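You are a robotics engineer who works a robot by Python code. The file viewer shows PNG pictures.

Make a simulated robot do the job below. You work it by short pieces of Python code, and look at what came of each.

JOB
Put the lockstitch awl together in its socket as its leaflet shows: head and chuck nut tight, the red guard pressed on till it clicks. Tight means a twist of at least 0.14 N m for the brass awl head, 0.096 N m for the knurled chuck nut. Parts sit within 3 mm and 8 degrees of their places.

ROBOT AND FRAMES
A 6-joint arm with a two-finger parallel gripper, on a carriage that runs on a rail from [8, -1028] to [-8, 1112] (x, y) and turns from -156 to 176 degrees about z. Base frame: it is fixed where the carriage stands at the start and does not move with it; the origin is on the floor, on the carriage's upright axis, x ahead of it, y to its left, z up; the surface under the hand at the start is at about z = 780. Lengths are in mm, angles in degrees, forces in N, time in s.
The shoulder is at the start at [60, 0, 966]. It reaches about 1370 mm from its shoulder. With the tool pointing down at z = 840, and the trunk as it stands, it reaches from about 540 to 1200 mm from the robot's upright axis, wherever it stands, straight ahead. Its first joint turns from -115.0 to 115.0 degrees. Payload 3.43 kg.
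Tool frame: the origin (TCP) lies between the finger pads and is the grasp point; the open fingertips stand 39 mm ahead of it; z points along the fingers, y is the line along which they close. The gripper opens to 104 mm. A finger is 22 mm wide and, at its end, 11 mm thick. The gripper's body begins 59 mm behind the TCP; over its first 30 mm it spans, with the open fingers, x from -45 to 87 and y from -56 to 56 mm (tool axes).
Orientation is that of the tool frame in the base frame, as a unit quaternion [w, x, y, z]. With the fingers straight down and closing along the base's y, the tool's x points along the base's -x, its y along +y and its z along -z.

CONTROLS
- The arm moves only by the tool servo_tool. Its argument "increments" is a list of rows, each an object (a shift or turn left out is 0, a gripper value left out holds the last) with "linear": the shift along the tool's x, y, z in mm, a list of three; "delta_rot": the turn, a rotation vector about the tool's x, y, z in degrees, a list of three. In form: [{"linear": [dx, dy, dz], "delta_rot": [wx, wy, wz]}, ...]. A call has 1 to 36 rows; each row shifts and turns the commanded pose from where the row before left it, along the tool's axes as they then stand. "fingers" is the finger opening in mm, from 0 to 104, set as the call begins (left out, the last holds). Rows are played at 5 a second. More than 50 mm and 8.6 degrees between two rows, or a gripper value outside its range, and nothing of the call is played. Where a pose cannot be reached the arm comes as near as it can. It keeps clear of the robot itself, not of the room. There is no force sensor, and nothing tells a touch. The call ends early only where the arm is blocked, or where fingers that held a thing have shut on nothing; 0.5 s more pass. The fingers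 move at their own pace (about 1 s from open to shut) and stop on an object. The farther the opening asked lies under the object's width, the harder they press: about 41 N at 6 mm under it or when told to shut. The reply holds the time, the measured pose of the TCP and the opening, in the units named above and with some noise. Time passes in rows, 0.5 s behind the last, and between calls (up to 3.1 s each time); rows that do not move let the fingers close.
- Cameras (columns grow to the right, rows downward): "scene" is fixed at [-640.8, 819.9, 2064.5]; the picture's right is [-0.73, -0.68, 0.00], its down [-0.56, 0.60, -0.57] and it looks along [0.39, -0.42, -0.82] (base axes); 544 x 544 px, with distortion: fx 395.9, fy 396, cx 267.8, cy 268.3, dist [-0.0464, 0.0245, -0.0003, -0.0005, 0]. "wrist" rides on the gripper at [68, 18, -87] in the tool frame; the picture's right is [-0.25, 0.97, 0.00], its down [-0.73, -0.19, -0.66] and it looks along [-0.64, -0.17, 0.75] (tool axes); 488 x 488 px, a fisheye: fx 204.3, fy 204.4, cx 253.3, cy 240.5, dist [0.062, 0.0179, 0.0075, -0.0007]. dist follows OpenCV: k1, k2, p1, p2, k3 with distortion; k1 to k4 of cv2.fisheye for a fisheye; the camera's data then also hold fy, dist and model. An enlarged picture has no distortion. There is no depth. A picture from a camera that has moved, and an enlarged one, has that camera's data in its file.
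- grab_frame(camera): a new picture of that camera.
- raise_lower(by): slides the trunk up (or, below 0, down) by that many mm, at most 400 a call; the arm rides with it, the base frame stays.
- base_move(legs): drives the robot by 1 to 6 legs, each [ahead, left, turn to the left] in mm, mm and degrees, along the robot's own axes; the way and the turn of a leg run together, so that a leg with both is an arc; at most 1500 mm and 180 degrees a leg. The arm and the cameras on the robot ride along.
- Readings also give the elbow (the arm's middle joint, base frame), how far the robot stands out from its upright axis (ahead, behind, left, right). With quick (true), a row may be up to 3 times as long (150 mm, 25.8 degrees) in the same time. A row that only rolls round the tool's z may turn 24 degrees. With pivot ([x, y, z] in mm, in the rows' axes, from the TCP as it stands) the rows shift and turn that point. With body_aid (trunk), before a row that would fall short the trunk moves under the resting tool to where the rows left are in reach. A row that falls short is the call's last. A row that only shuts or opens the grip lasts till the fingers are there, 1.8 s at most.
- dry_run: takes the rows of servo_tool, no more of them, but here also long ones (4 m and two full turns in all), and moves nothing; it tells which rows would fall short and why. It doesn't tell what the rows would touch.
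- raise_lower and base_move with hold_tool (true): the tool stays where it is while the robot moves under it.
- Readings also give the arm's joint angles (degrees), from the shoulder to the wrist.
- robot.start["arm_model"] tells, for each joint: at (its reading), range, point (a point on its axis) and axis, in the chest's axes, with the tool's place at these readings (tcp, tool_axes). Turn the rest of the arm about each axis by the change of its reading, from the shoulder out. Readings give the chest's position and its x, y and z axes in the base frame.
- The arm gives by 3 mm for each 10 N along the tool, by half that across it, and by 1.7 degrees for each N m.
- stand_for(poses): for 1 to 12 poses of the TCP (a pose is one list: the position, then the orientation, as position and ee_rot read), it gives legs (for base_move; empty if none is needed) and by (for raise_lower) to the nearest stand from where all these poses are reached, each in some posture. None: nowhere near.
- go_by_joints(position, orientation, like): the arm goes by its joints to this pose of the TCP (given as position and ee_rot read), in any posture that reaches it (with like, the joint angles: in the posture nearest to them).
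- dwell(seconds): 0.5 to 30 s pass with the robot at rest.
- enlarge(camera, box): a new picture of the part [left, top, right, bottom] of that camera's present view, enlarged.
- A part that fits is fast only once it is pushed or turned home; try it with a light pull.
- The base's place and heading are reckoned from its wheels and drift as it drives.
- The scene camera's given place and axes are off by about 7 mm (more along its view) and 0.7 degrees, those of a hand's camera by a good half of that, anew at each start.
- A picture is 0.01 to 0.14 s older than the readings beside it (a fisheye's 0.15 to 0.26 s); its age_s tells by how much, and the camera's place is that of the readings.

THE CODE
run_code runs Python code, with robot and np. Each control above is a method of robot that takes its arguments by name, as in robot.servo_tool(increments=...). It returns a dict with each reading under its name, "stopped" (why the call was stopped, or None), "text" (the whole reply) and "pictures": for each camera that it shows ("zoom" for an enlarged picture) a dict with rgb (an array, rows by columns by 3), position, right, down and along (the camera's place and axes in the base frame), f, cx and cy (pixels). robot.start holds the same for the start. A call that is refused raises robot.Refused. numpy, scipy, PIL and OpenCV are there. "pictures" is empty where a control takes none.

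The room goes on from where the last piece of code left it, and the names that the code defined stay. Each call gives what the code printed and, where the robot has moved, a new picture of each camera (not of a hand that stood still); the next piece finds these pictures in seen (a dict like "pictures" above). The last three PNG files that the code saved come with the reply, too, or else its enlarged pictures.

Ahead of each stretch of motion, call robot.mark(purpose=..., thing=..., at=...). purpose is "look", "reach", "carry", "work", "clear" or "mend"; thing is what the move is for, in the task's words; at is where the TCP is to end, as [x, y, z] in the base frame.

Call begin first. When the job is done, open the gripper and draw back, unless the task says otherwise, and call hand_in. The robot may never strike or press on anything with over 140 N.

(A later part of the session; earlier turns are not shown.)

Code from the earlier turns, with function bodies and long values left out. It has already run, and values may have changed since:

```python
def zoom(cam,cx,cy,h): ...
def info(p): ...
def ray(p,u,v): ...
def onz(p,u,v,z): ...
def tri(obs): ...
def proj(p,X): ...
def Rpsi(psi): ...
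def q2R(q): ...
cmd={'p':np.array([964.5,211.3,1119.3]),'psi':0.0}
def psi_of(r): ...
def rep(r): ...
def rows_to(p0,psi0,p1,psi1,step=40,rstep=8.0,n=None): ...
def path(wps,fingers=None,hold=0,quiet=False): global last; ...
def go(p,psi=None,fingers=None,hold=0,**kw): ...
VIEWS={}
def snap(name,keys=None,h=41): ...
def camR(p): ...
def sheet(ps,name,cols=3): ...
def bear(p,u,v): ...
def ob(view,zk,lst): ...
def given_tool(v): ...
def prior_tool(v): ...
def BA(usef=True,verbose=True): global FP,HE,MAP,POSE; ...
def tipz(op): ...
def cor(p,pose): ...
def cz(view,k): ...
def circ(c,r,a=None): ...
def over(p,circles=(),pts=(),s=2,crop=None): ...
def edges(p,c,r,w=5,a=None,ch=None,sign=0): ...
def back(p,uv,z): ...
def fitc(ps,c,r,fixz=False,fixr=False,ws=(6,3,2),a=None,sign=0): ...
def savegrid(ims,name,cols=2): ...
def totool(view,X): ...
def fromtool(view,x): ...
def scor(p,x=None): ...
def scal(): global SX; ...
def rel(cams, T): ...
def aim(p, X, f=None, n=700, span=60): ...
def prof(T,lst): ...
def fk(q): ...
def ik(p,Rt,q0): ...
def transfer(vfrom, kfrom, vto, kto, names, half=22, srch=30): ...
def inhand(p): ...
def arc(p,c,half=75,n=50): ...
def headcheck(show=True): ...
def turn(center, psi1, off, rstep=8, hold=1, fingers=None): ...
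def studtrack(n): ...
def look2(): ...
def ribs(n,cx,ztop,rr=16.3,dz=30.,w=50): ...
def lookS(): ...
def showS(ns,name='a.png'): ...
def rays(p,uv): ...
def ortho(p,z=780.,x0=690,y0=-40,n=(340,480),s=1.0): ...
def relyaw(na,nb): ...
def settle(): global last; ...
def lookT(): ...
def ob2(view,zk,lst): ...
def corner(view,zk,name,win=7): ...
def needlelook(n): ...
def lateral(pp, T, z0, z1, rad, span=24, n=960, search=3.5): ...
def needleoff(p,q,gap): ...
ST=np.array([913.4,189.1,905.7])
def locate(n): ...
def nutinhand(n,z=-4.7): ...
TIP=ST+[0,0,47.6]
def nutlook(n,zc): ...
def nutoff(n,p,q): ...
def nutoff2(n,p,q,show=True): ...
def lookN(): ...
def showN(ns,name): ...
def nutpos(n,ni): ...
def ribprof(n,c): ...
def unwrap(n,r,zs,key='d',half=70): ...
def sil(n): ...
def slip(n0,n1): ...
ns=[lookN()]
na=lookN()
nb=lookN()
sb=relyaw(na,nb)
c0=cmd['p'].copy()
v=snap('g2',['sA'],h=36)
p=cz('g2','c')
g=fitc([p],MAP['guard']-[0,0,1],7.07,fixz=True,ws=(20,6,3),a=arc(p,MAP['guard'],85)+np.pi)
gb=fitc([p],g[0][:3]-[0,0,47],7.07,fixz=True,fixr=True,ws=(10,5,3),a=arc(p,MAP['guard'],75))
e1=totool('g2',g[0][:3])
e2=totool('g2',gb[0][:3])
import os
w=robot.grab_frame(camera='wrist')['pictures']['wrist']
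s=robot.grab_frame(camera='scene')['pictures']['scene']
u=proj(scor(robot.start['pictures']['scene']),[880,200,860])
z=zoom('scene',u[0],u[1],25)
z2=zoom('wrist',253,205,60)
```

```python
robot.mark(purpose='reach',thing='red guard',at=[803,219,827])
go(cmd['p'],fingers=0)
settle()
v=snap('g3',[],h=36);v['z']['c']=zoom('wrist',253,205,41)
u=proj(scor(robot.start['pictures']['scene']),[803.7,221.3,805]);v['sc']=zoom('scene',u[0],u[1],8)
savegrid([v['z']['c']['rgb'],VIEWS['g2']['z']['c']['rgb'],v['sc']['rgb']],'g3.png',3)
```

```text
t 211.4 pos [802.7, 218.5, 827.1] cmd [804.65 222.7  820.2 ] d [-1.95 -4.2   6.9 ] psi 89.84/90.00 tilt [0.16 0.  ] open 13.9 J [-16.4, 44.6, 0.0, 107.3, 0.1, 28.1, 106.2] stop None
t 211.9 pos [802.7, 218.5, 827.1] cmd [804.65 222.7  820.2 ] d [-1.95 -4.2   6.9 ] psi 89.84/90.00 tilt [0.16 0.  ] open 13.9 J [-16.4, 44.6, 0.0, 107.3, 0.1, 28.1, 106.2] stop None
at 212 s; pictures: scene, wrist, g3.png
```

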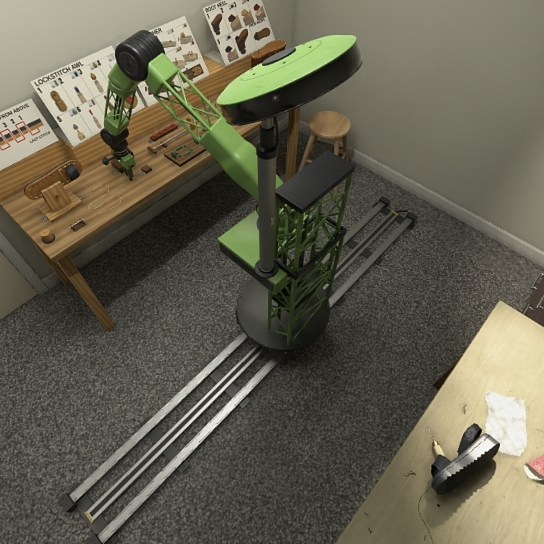

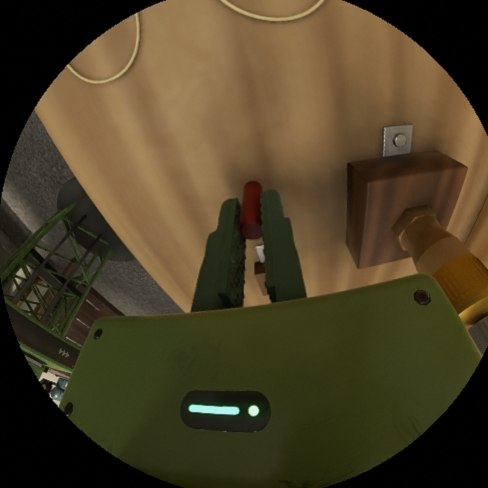

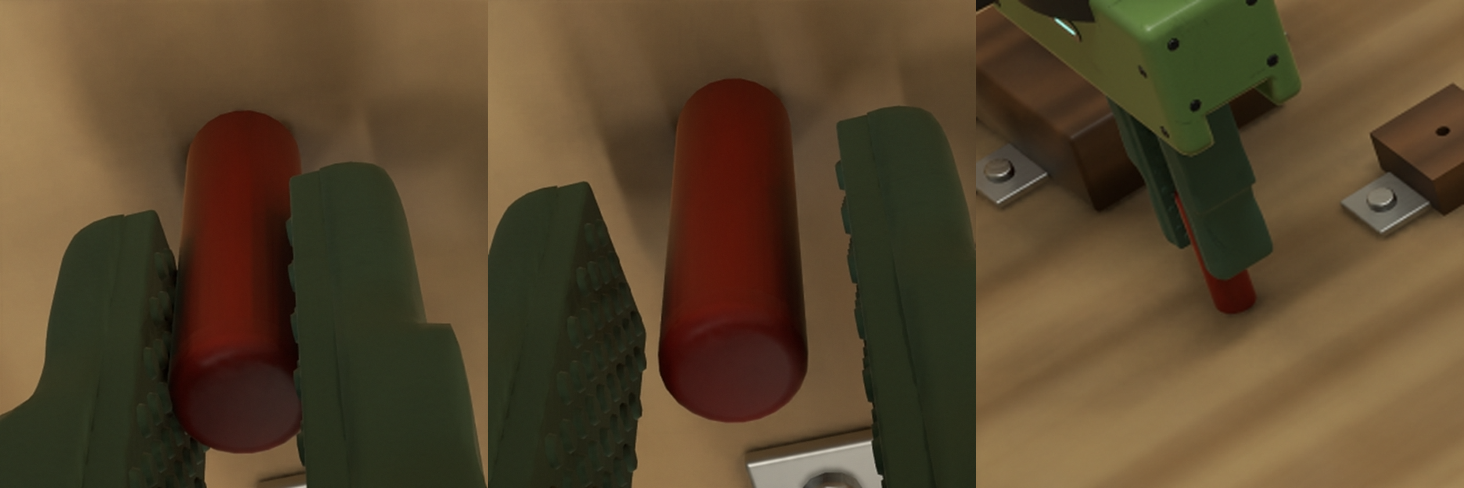

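```python
robot.mark(purpose='carry',thing='red guard',at=[913,188,1010])
path([([807,222,900],90,{'step':30}),([828,216,972],90,{'step':38}),([866,205,1008],90,{'step':30}),([900,195,1011],90,{'step':20}),([914.7,190.6,1004],90,{'step':9})])
settle()
p,q=nutlook('g4',958)
savegrid([over(p,[],[TIP,[913.4,189.1,916.3]],s=1),over(q,[],[TIP,[913.4,189.1,916.3]],s=1),cz('g4','d')['rgb']],'g4.png',3)
print(TIP,ST)
```

```text
t 214.5 pos [913.8, 187.8, 1009.1] cmd [ 914.7  190.6 1004. ] d [-0.9 -2.8  5.1] psi 89.84/90.00 tilt [0.16 0.  ] open 13.9 J [-12.5, 40.1, 0.0, 87.0, 0.1, 52.9, 102.3] stop None
t 215.0 pos [913.5, 187.9, 1009.0] cmd [ 914.7  190.6 1004. ] d [-1.2 -2.7  5. ] psi 89.84/90.00 tilt [0.16 0.  ] open 13.9 J [-12.5, 40.1, 0.0, 87.0, 0.1, 52.9, 102.4] stop None
[913.4 189.1 953.3] [913.4 189.1 905.7]
at 215 s; pictures: scene, wrist, g4.png
```

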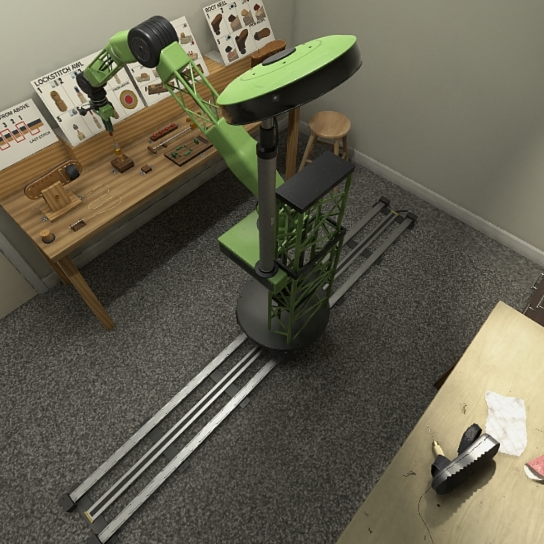

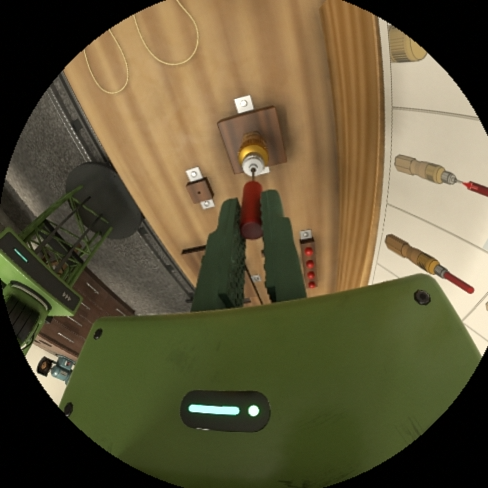

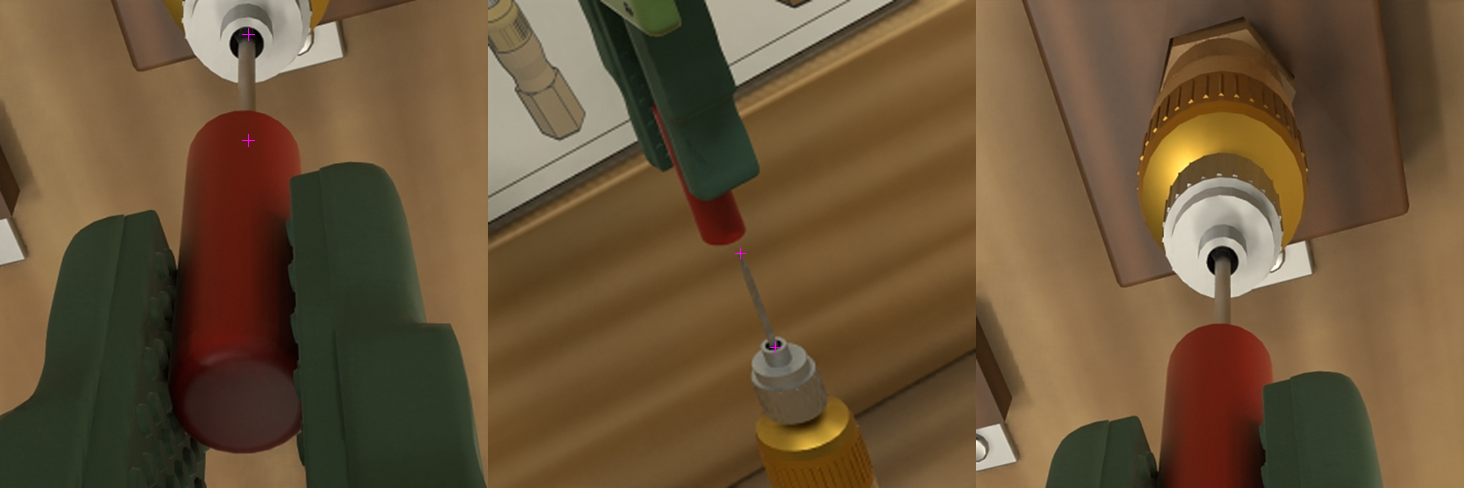

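```python
def galign(name,zb,verbose=True):
    v=VIEWS[name];T=np.array([913.4,189.1,0.])
    out=[]
    for cam,pg,pn in (('wrist',cz(name,'c'),cz(name,'d')),('scene',scor(v['sc']),scor(v['sc']))):
        rt,sg,wg=lateral(pg,T,zb+2,zb+(5 if cam=='wrist' else 10),7.0)
        top=min(945,zb-18)
        r2=lateral(pn,T,922,top,1.3) if top>925 else (0,np.nan,np.nan)
        r3=lateral(pn,T,911.5,915,4.2,search=2)
        r4=lateral(pn,T,895,908,9.1,search=2)
        print(cam,np.round(rt,2),'guard %.2f (r %.2f) needle %.2f (r %.2f) spigot %.2f (r %.2f) nut %.2f (r %.2f)'%(sg,wg,r2[1],r2[2],r3[1],r3[2],r4[1],r4[2]))
        out.append((rt,sg,r2[1],r3[1],r4[1]))
    A=np.array([o[0] for o in out])
    for i,nm in ((2,'needle'),(3,'spigot'),(4,'nut')):
        print('guard -',nm,np.round(np.linalg.solve(A,[o[1]-o[i] for o in out]),2))
    return out
o=galign('g4',962.5)
a=aim(cz('g4','d'),[913.4,189.1,945],span=60,n=800);b=aim(scor(VIEWS['g4']['sc']),[913.4,189.1,940],span=100,n=800)
savegrid([over(x,[],[[913.4,189.1,z] for z in (900,916.3,930,945,953.3,962.5,975)],s=1) for x in (a,b)],'g4b.png',2)
```

```text
wrist [-0.97  0.25] guard 1.43 (r 6.57) needle 0.24 (r 1.24) spigot 0.28 (r 4.08) nut 0.96 (r 9.62)
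scene [-0.38 -0.93] guard -2.72 (r 6.96) needle -0.34 (r 1.32) spigot -0.32 (r 4.22) nut 0.43 (r 9.55)
guard - needle [-0.52  2.78]
guard - spigot [-0.48  2.79]
guard - nut [0.35 3.26]
at 215 s; pictures: g4b.png
```

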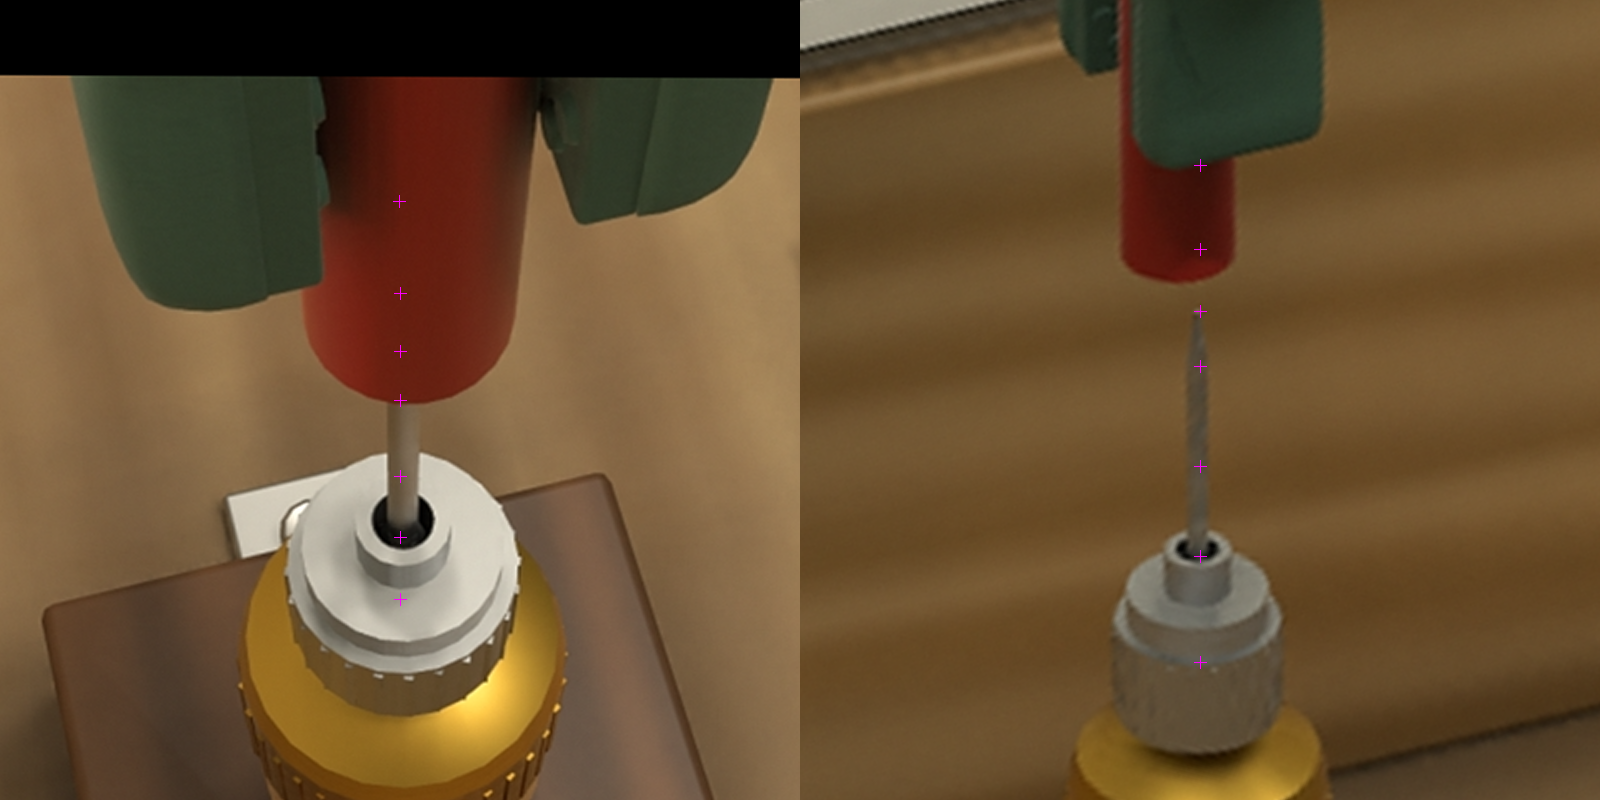

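```python
robot.mark(purpose='carry',thing='red guard',at=[913.5,186,970])
path([([914.8,188.0,1001],90,{'n':1}),([914.8,188.0,989],90,{'step':4}),([914.8,188.0,965],90,{'step':6})])
settle()
p,q=nutlook('g5',925)
def gshow(name,zc,span=60):
    a=aim(cz(name,'c'),[913.4,189.1,zc],span=span*.9,n=800);b=aim(scor(VIEWS[name]['sc']),[913.4,189.1,zc],span=span*1.5,n=800)
    savegrid([over(x,[],[[913.4,189.1,z] for z in (900,910.3,916.3,930)],s=1) for x in (a,b)],name+'.png',2)
gshow('g5',922)
o=galign('g5',923.5)
```

```text
t 217.1 pos [914.3, 188.8, 970.3] cmd [914.8 188.  965. ] d [-0.5  0.8  5.3] psi 89.84/90.00 tilt [0.16 0.  ] open 13.9 J [-12.4, 41.9, 0.0, 88.7, 0.1, 49.4, 102.3] stop None
t 217.6 pos [914.3, 188.9, 970.3] cmd [914.8 188.  965. ] d [-0.5  0.9  5.3] psi 89.84/90.00 tilt [0.16 0.  ] open 13.9 J [-12.4, 41.9, 0.0, 88.7, 0.1, 49.4, 102.3] stop None
wrist [-0.97  0.26] guard 0.54 (r 6.60) needle nan (r nan) spigot 1.54 (r 4.48) nut 0.76 (r 9.86)
scene [-0.38 -0.93] guard -1.61 (r 6.95) needle nan (r nan) spigot -0.33 (r 4.21) nut -0.20 (r 10.00)
guard - needle [nan nan]
guard - spigot [1.27 0.86]
guard - nut [0.57 1.29]
at 218 s; pictures: scene, wrist, g5.png
```

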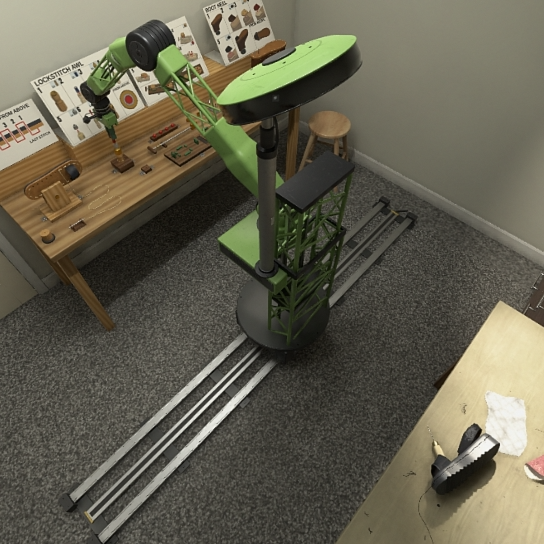

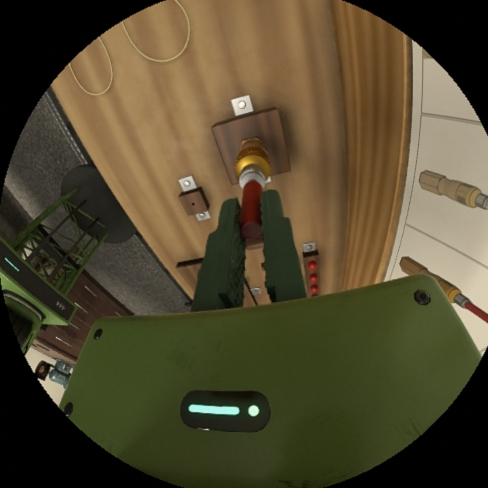

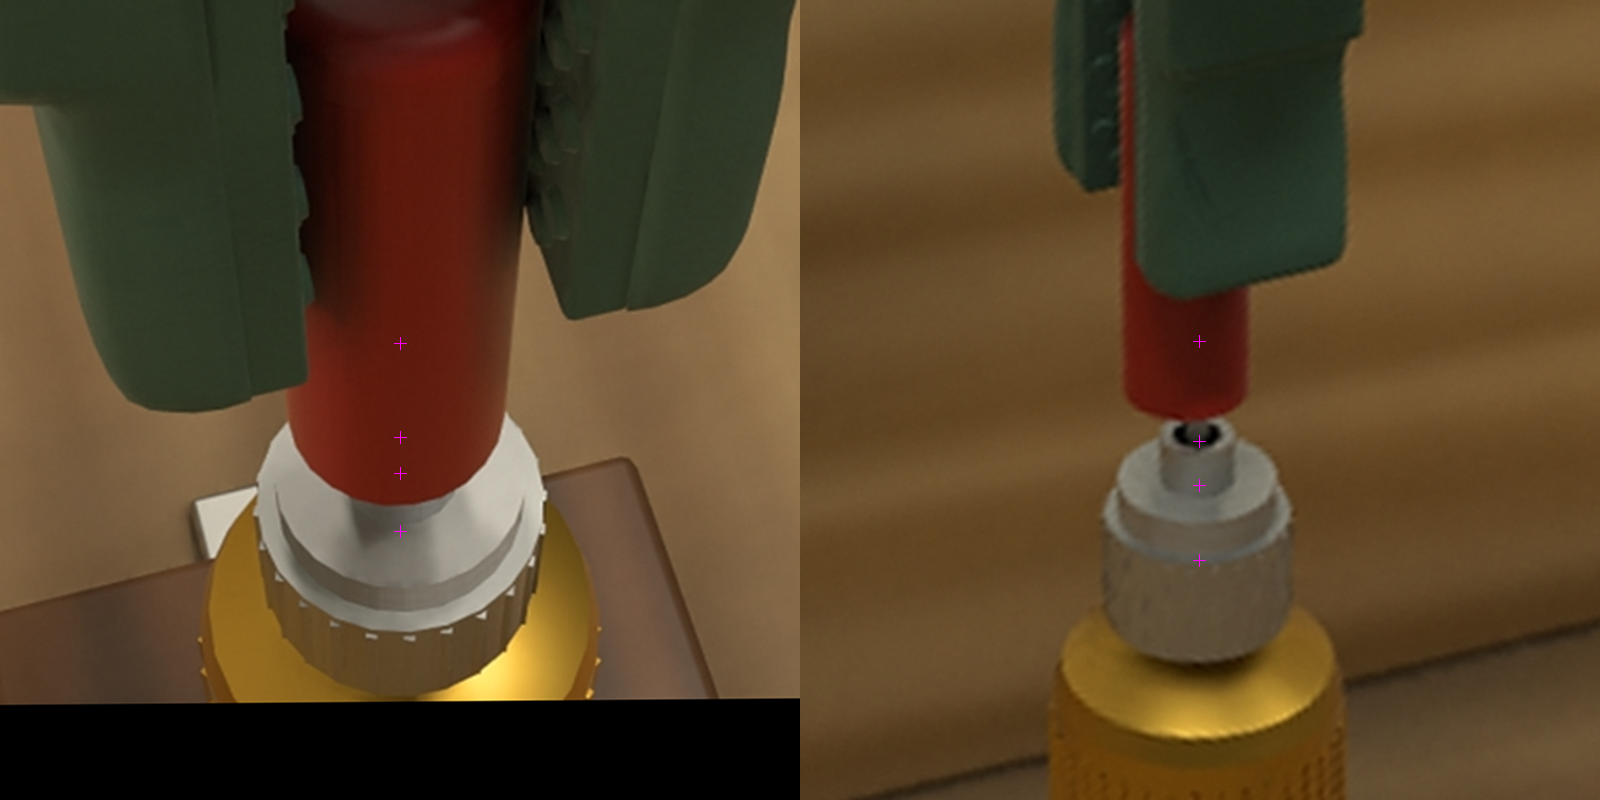

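```python
robot.mark(purpose='carry',thing='red guard',at=[913.6,187.7,965.5])
go(cmd['p']+[-0.6,-1.1,-4.7],n=2)
settle()
p,q=nutlook('g6',925)
gshow('g6',922)
def galign2(name,zb):
    v=VIEWS[name];T=np.array([913.4,189.1,0.]);p=cz(name,'c');q=scor(v['sc'])
    cams=[]
    for pp in (p,q):
        c=np.array([913.4,189.1,zb]);g,e1=fitc([pp],c,7.0,fixz=True,fixr=True,ws=(2.5,1.5,.8),a=arc(pp,c,80))
        c=np.array([913.4,189.1,910.3]);n,e2=fitc([pp],c,8.97,fixz=True,fixr=True,ws=(1.2,.8,.6),a=arc(pp,c,90))
        c=np.array([913.4,189.1,885.7]);pd=cz(name,'d') if pp is p else pp;h,e3=fitc([pd],c,15,fixz=True,fixr=True,ws=(2,1.2,.6),a=arc(pp,c,70))
        print('guard',g.round(2),round(e1,2),'shoulder',n.round(2),round(e2,2),'head',h.round(2),round(e3,2))
        cams.append((pp['position'],n[:3],g[:3]))
    print(rel(cams,np.array([913.4,189.1,910.3])))
    print('scene lateral guard',lateral(q,T,zb+2,zb+10,7.0)[1:],'nut',lateral(q,T,894,904,10.5,search=2)[1:])
galign2('g5',923.7);galign2('g6',919)
```

```text
t 218.3 pos [914.3, 186.5, 966.2] cmd [914.2 186.9 960.3] d [ 0.1 -0.4  5.9] psi 89.84/90.00 tilt [0.16 0.  ] open 13.9 J [-12.3, 42.0, 0.0, 89.0, 0.1, 49.0, 102.1] stop None
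t 218.8 pos [914.3, 186.5, 966.5] cmd [914.2 186.9 960.3] d [ 0.1 -0.4  6.2] psi 89.84/90.00 tilt [0.16 0.  ] open 13.9 J [-12.3, 42.0, 0.0, 89.0, 0.1, 49.0, 102.1] stop None
guard [913.37 189.18 923.7    7.  ] 0.03 shoulder [913.33 189.02 910.3    8.97] 0.02 head [913.7  189.15 885.7   15.  ] 0.01
guard [914.07 190.34 923.7    7.  ] 0.04 shoulder [913.18 188.8  910.3    8.97] 0.04 head [913.62 189.23 885.7   15.  ] 0.04
(array([ 0.2 ,  1.26, 14.19]), [0.63, 0.63])
scene lateral guard (np.float64(-1.6000000000001897), 6.96) nut (np.float64(-0.6000000000002537), 10.48)
guard [913.36 188.95 919.     7.  ] 0.01 shoulder [913.4  189.05 910.3    8.97] 0.01 head [913.44 188.84 885.7   15.  ] 0.0
guard [913.9  188.71 919.     7.  ] 0.03 shoulder [913.23 188.73 910.3    8.97] 0.03 head [913.64 189.19 885.7   15.  ] 0.03
(array([0.03, 0.18, 9.19]), [0.05, 0.05])
scene lateral guard (np.float64(0.2999999999997698), 6.94) nut (np.float64(-0.6000000000002537), 10.48)
at 219 s; pictures: scene, wrist, g6.png
```

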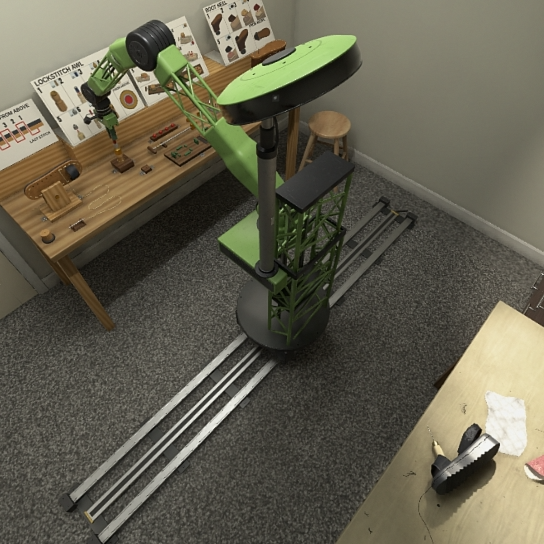

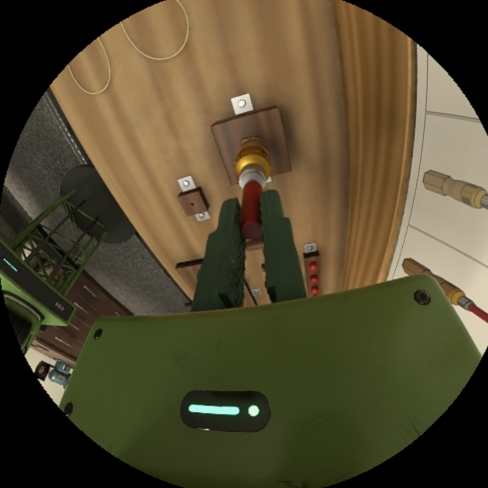

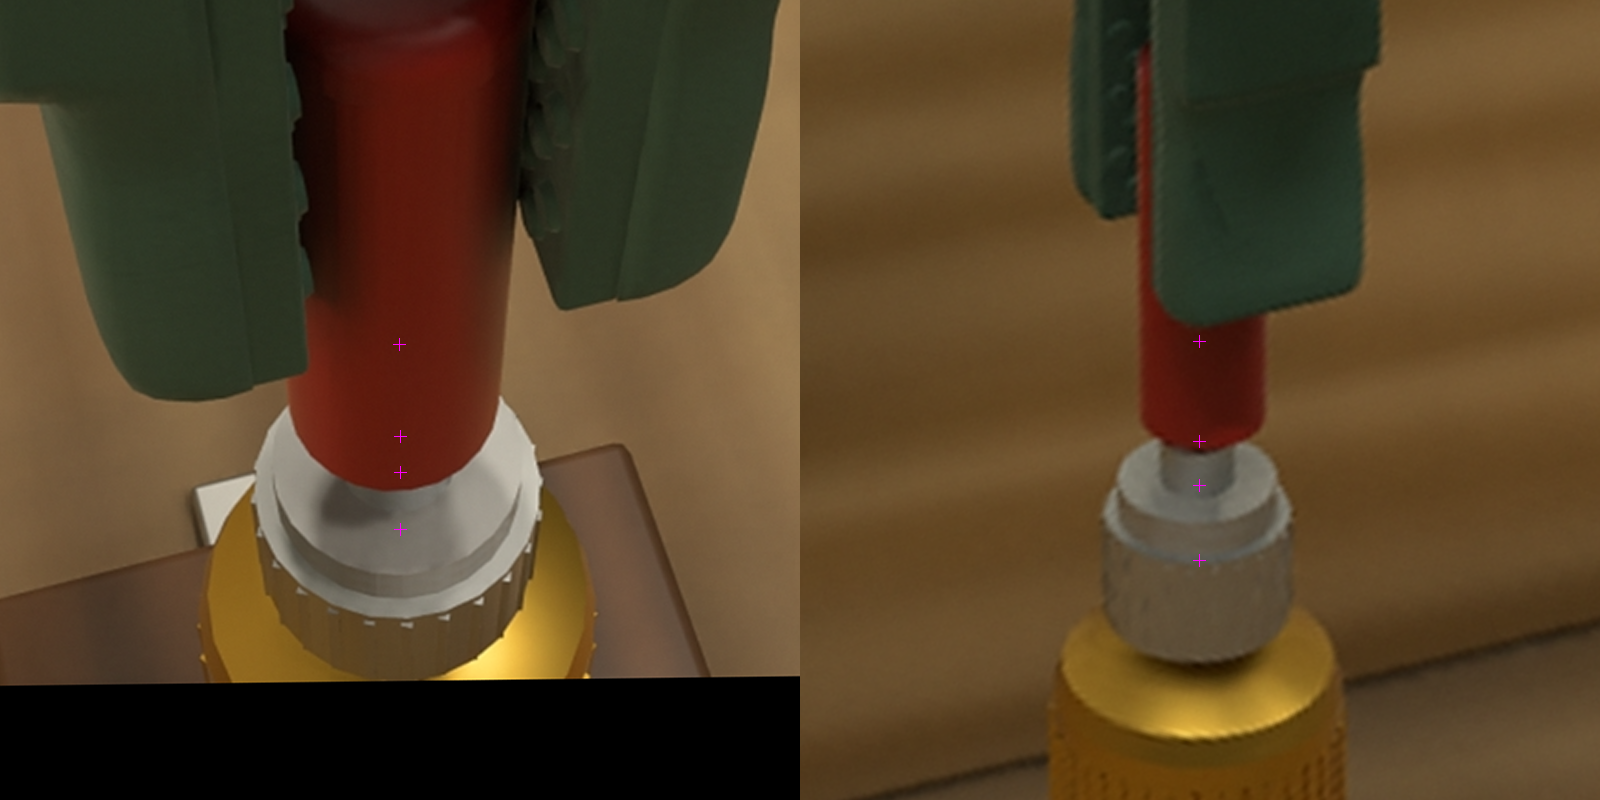

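```python
robot.mark(purpose='work',thing='red guard',at=[914,187,957])
go([914.45,187.4,cmd['p'][2]-9],step=1.8)
settle()
p,q=nutlook('g7',925)
gshow('g7',922)
def gmeas(name,zb,zh=885.7):
    v=VIEWS[name];q=scor(v['sc']);T=np.array([913.4,189.1,0.])
    ph=inhand(v['z']['c'])
    c=np.array([2,-.2,-47.]);g,e=fitc([ph],c,7.0,fixz=True,fixr=True,ws=(2.5,1.5,.8),a=arc(ph,c,70))
    print('in hand bottom',g.round(2),round(e,2))
    for pp,pd in ((cz(name,'c'),cz(name,'d')),(q,q)):
        c=np.array([913.4,189.1,zb]);g,e1=fitc([pp],c,7.0,fixz=True,fixr=True,ws=(2.5,1.5,.8),a=arc(pp,c,80))
        c=np.array([913.4,189.1,zh]);h,e3=fitc([pd],c,15,fixz=True,fixr=True,ws=(2,1.2,.6),a=arc(pp,c,70))
        print(' guard',g.round(2),round(e1,2),'head',h.round(2),round(e3,2))
    print(' scene lateral guard %.2f nut %.2f'%(lateral(q,T,zb+5,zb+12,7.0)[1],lateral(q,T,894,904,10.5,search=2)[1]))
gmeas('g6',919);gmeas('g7',911)
```

```text
t 220.3 pos [913.4, 186.0, 956.8] cmd [914.45 187.4  951.3 ] d [-1.05 -1.4   5.5 ] psi 89.84/90.00 tilt [-0.    0.16] open 13.9 J [-12.3, 42.5, 0.0, 89.2, 0.2, 48.3, 102.0] stop None
t 220.8 pos [913.5, 185.8, 956.8] cmd [914.45 187.4  951.3 ] d [-0.95 -1.6   5.5 ] psi 89.84/90.00 tilt [-0.08  0.08] open 13.9 J [-12.2, 42.5, 0.0, 89.2, 0.3, 48.4, 101.9] stop None
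in hand bottom [  1.56   0.02 -47.     7.  ] 0.02
 guard [913.36 188.95 919.     7.  ] 0.01 head [913.44 188.84 885.7   15.  ] 0.0
 guard [913.9  188.71 919.     7.  ] 0.03 head [913.64 189.19 885.7   15.  ] 0.03
 scene lateral guard 0.28 nut -0.60
in hand bottom [  1.65  -0.08 -47.     7.  ] 0.02
 guard [913.38 188.99 911.     7.  ] 0.03 head [913.41 189.14 885.7   15.  ] 0.0
 guard [913.98 188.78 911.     7.  ] 0.06 head [913.95 188.68 885.7   15.  ] 0.02
 scene lateral guard -0.13 nut -0.55
at 221 s; pictures: scene, wrist, g7.png
```

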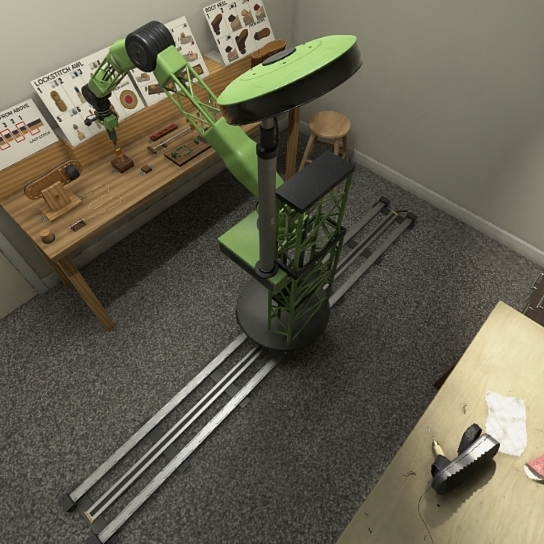

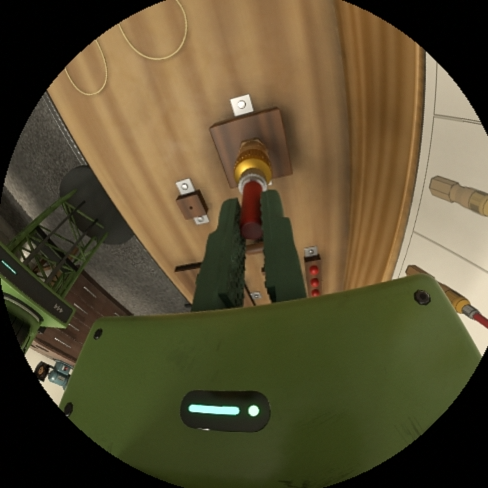

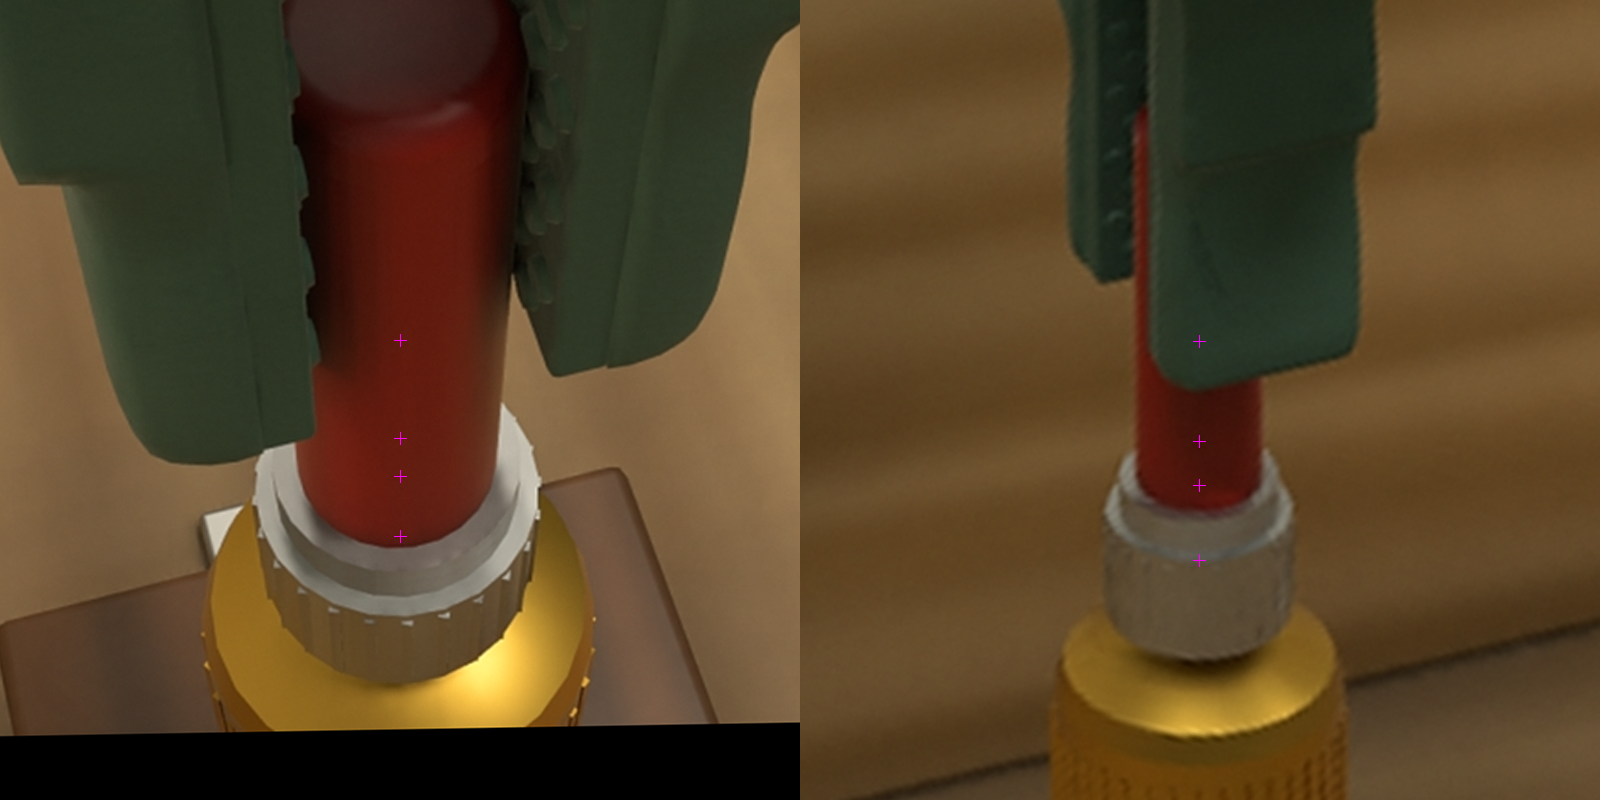

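```python
robot.mark(purpose='work',thing='red guard',at=[913.5,186,955.5])
go(cmd['p']+[0,0,-8.5],step=1.7,hold=1)
settle()
p,q=nutlook('g8',925)
gshow('g8',922)
gmeas('g7',910.3);gmeas('g8',910.3)
```

```text
t 222.1 pos [912.8, 185.8, 956.6] cmd [914.45 187.4  942.8 ] d [-1.65 -1.6  13.8 ] psi 89.84/90.00 tilt [0.24 0.24] open 13.9 J [-12.3, 42.4, 0.0, 89.6, 0.2, 47.7, 102.0] stop None
t 222.6 pos [912.8, 185.8, 956.6] cmd [914.45 187.4  942.8 ] d [-1.65 -1.6  13.8 ] psi 89.84/90.00 tilt [0.24 0.24] open 13.9 J [-12.3, 42.4, 0.0, 89.6, 0.2, 47.7, 102.0] stop None
in hand bottom [  1.65  -0.08 -47.     7.  ] 0.02
 guard [913.44 189.19 910.3    7.  ] 0.01 head [913.41 189.14 885.7   15.  ] 0.0
 guard [913.1  188.37 910.3    7.  ] 0.08 head [913.95 188.68 885.7   15.  ] 0.02
 scene lateral guard -0.12 nut -0.55
in hand bottom [  1.59  -0.05 -47.     7.  ] 0.01
 guard [913.39 189.08 910.3    7.  ] 0.02 head [913.35 188.92 885.7   15.  ] 0.0
 guard [913.73 188.79 910.3    7.  ] 0.04 head [912.99 188.98 885.7   15.  ] 0.05
 scene lateral guard 0.06 nut -0.26
at 223 s; pictures: scene, wrist, g8.png
```

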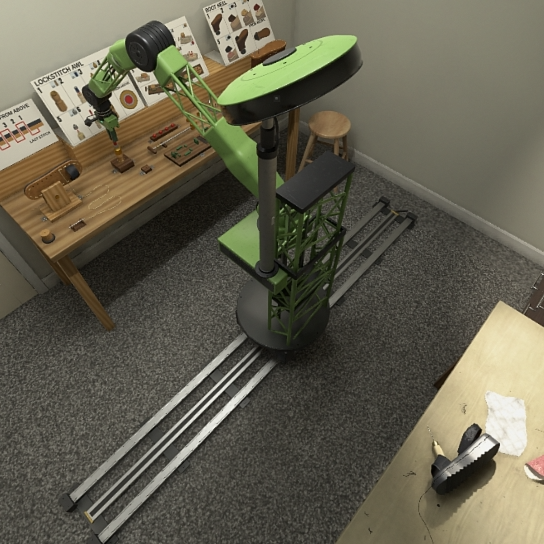

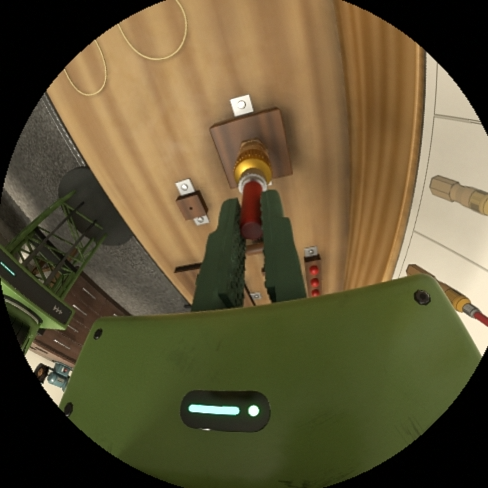

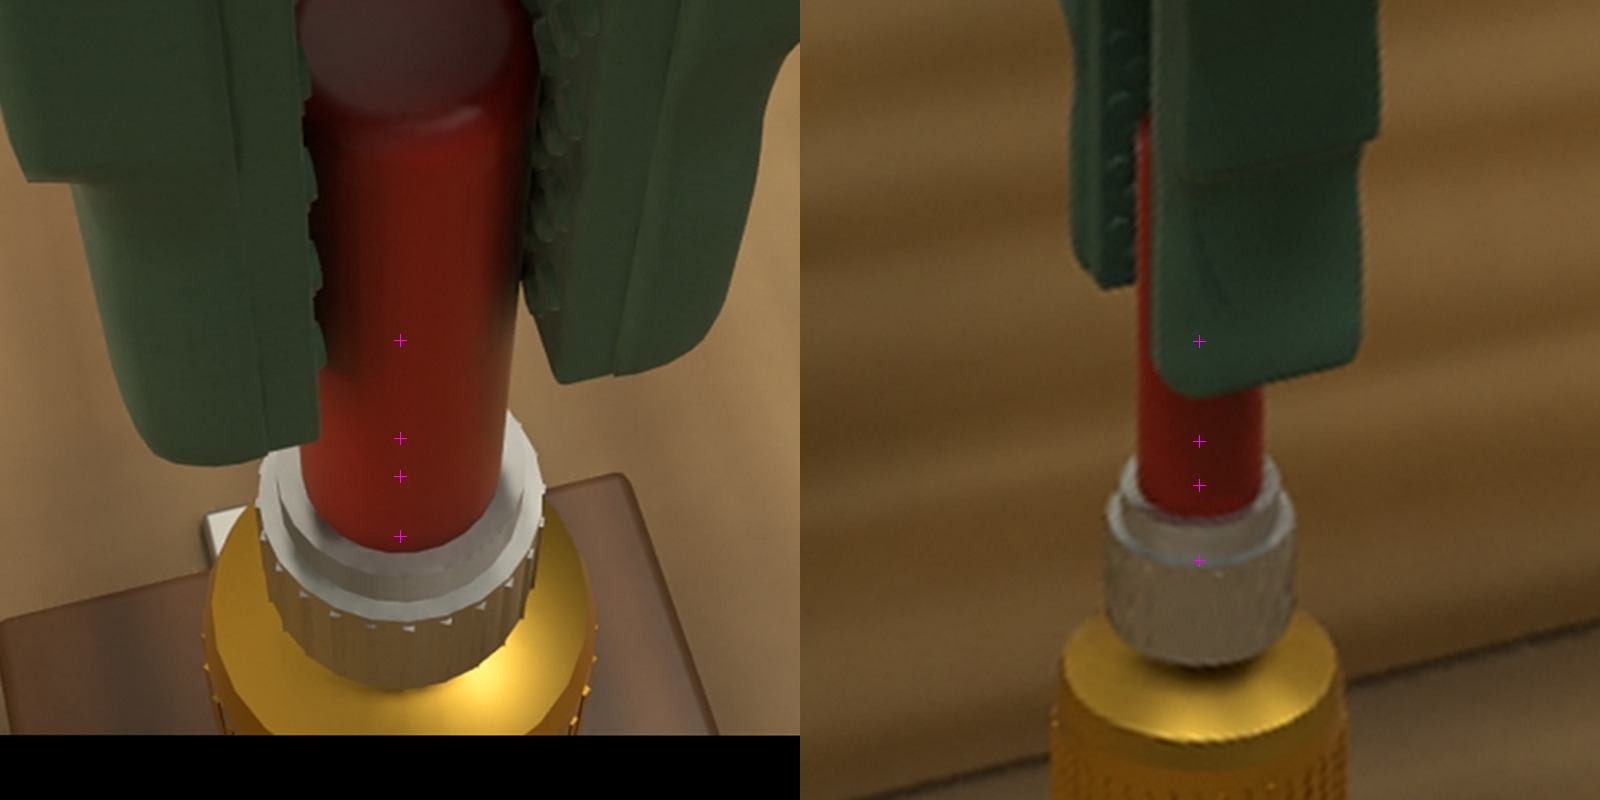

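```python
def gap(name,dz=0):
    p=cz(name,'c');c=np.array([913.4,189.1,910.3+dz])
    g,e1=fitc([p],c,7.0,fixz=True,fixr=True,ws=(1.2,.8,.5),a=arc(p,c,75))
    n,e2=fitc([p],g[:3],8.97,fixz=True,fixr=True,ws=(.9,.6,.4),a=arc(p,c,90))
    d=(c-p['position']);h=d[:2]/np.linalg.norm(d[:2]);t=np.linalg.norm(d[:2])/-d[2]
    off=g[:2]-n[:2]
    print(name,'guard',g.round(2),round(e1,3),'shoulder',n.round(2),round(e2,3),'gap if coaxial %.2f'%(off@h/t),'lateral %.2f'%(off@[h[1],-h[0]]))
    return g,n
g7=gap('g7');g8=gap('g8')
w=robot.grab_frame(camera='wrist')['pictures']['wrist']
zz=zoom('wrist',253,183,20)
u=proj(scor(robot.start['pictures']['scene']),[913.4,189.1,910]);zs=zoom('scene',u[0],u[1],4)
VIEWS['g8']['zz']=zz;VIEWS['g8']['zs']=zs
a=aim(cz('g7','c'),[913.4,189.1,910.3],span=26,n=700);b=aim(cz('g8','c'),[913.4,189.1,910.3],span=26,n=700)
c=aim(scor(VIEWS['g7']['sc']),[913.4,189.1,910.3],span=36,n=700);d=aim(scor(VIEWS['g8']['sc']),[913.4,189.1,910.3],span=36,n=700)
savegrid([a['rgb'],b['rgb'],c['rgb'],d['rgb']],'g8b.png',2)
```

```text
g7 guard [913.41 189.13 910.3    7.  ] 0.016 shoulder [913.36 189.14 910.3    8.97] 0.007 gap if coaxial -0.00 lateral -0.05
g8 guard [913.38 189.11 910.3    7.  ] 0.001 shoulder [913.39 189.1  910.3    8.97] 0.008 gap if coaxial -0.02 lateral 0.01
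at 223 s; pictures: g8b.png
```

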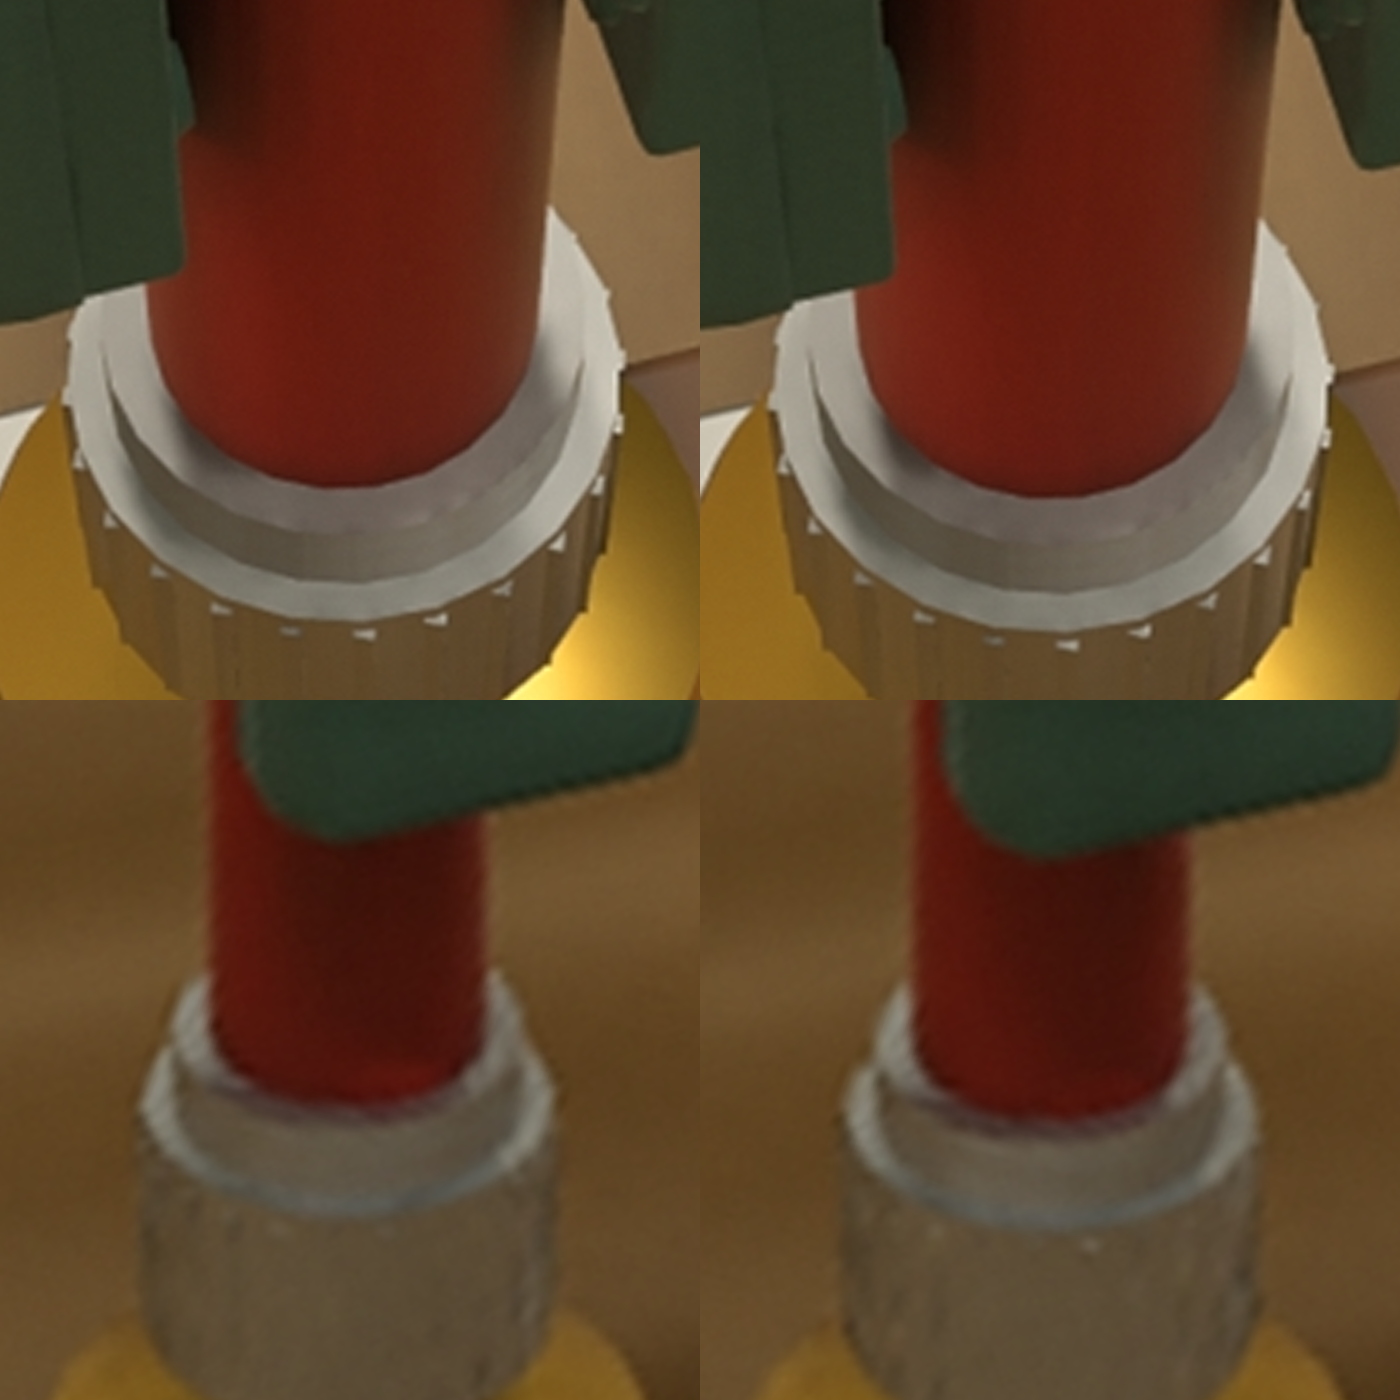

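```python
def gap(name,dz=0,show=None):
    p=cz(name,'c');c=np.array([913.4,189.1,910.3+dz])
    g,e1=fitc([p],c+[0,-1,0],7.0,fixz=True,fixr=True,ws=(8,4,2),a=arc(p,c,70))
    n,e2=fitc([p],g[:3],8.97,fixz=True,fixr=True,ws=(5,3,2),a=arc(p,c,80))
    pd=cz(name,'d');h_,e3=fitc([pd],np.r_[n[:2],885.7+dz],15,fixz=True,fixr=True,ws=(10,5,2),a=arc(p,c,80))
    d=(c-p['position']);h=d[:2]/np.linalg.norm(d[:2]);t=np.linalg.norm(d[:2])/-d[2]
    off=g[:2]-n[:2]
    print(name,'guard',g.round(2),round(e1,3),'shoulder',n.round(2),round(e2,3),'head',h_.round(2),round(e3,3),'gap if coaxial %.2f'%(off@h/t),'lateral %.2f'%(off@[h[1],-h[0]]))
    return over(aim(p,c,span=30,n=700),[(g[:3],7),(n[:3],8.97)],s=1)
savegrid([gap('g7'),gap('g8')],'g8c.png',2)
```

```text
g7 guard [913.3  187.78 910.3    7.  ] 0.032 shoulder [913.27 187.6  910.3    8.97] 0.03 head [913.37 188.36 885.7   15.  ] 0.088 gap if coaxial -0.37 lateral 0.02
g8 guard [913.09 188.25 910.3    7.  ] 0.033 shoulder [913.09 188.07 910.3    8.97] 0.032 head [913.33 188.84 885.7   15.  ] 0.066 gap if coaxial -0.35 lateral 0.05
at 223 s; pictures: g8c.png
```

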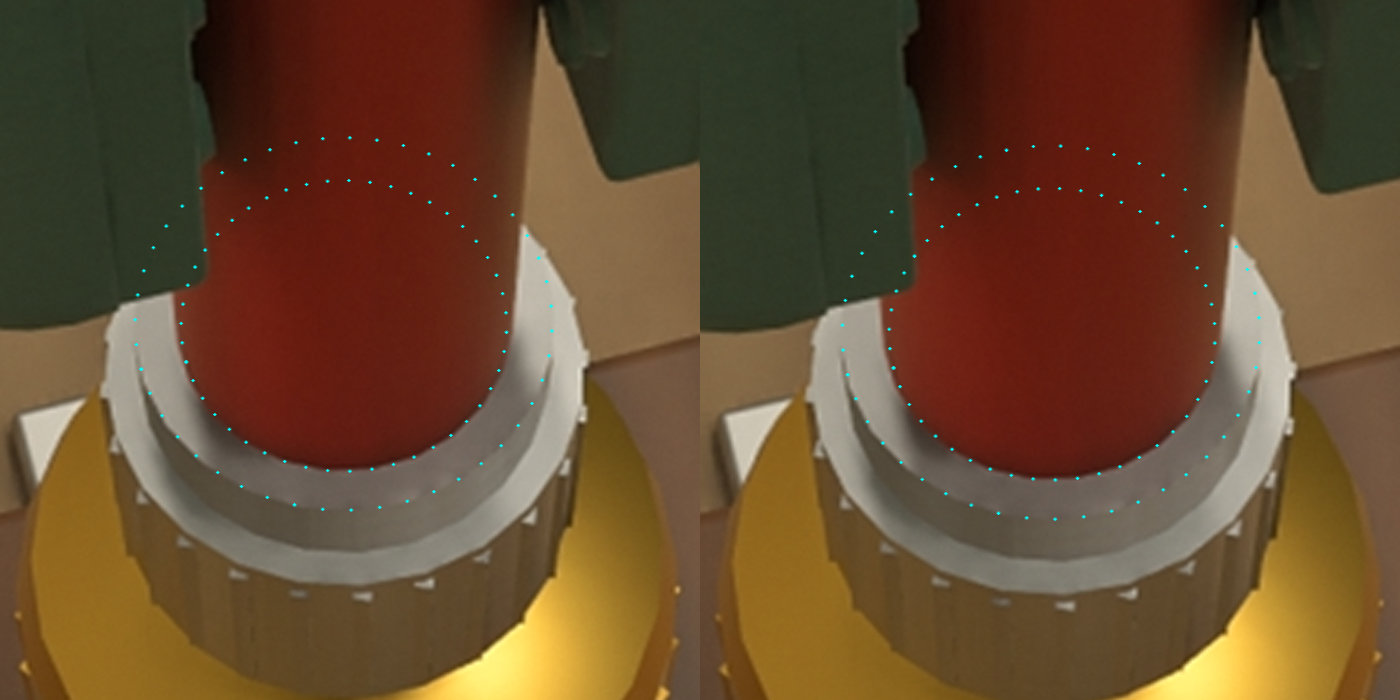

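```python
robot.mark(purpose='work',thing='red guard',at=[913.5,186,959.5])
go([914.45,187.4,954.5],step=2.0)
settle()
p,q=nutlook('g9',925)
a=gap('g8');b=gap('g9',2.5)
c=aim(scor(VIEWS['g8']['sc']),[913.4,189.1,910.3],span=70,n=700);d=aim(scor(VIEWS['g9']['sc']),[913.4,189.1,910.3],span=70,n=700)
savegrid([a,b,c['rgb'],d['rgb']],'g9.png',2)
```

```text
t 224.3 pos [913.4, 186.8, 959.7] cmd [914.45 187.4  954.5 ] d [-1.05 -0.6   5.2 ] psi 90.00/90.00 tilt [-0.08  0.08] open 13.9 J [-12.3, 42.4, 0.0, 89.2, 0.2, 48.5, 102.0] stop None
t 224.8 pos [913.4, 186.9, 959.8] cmd [914.45 187.4  954.5 ] d [-1.05 -0.5   5.3 ] psi 90.00/90.00 tilt [-0.08  0.08] open 13.9 J [-12.3, 42.4, 0.0, 89.2, 0.2, 48.5, 102.0] stop None
g8 guard [913.09 188.25 910.3    7.  ] 0.033 shoulder [913.09 188.07 910.3    8.97] 0.032 head [913.33 188.84 885.7   15.  ] 0.066 gap if coaxial -0.35 lateral 0.05
g9 guard [913.58 188.82 912.8    7.  ] 0.035 shoulder [913.55 188.64 912.8    8.97] 0.03 head [913.75 189.41 888.2   15.  ] 0.084 gap if coaxial -0.35 lateral 0.02
at 225 s; pictures: scene, wrist, g9.png
```

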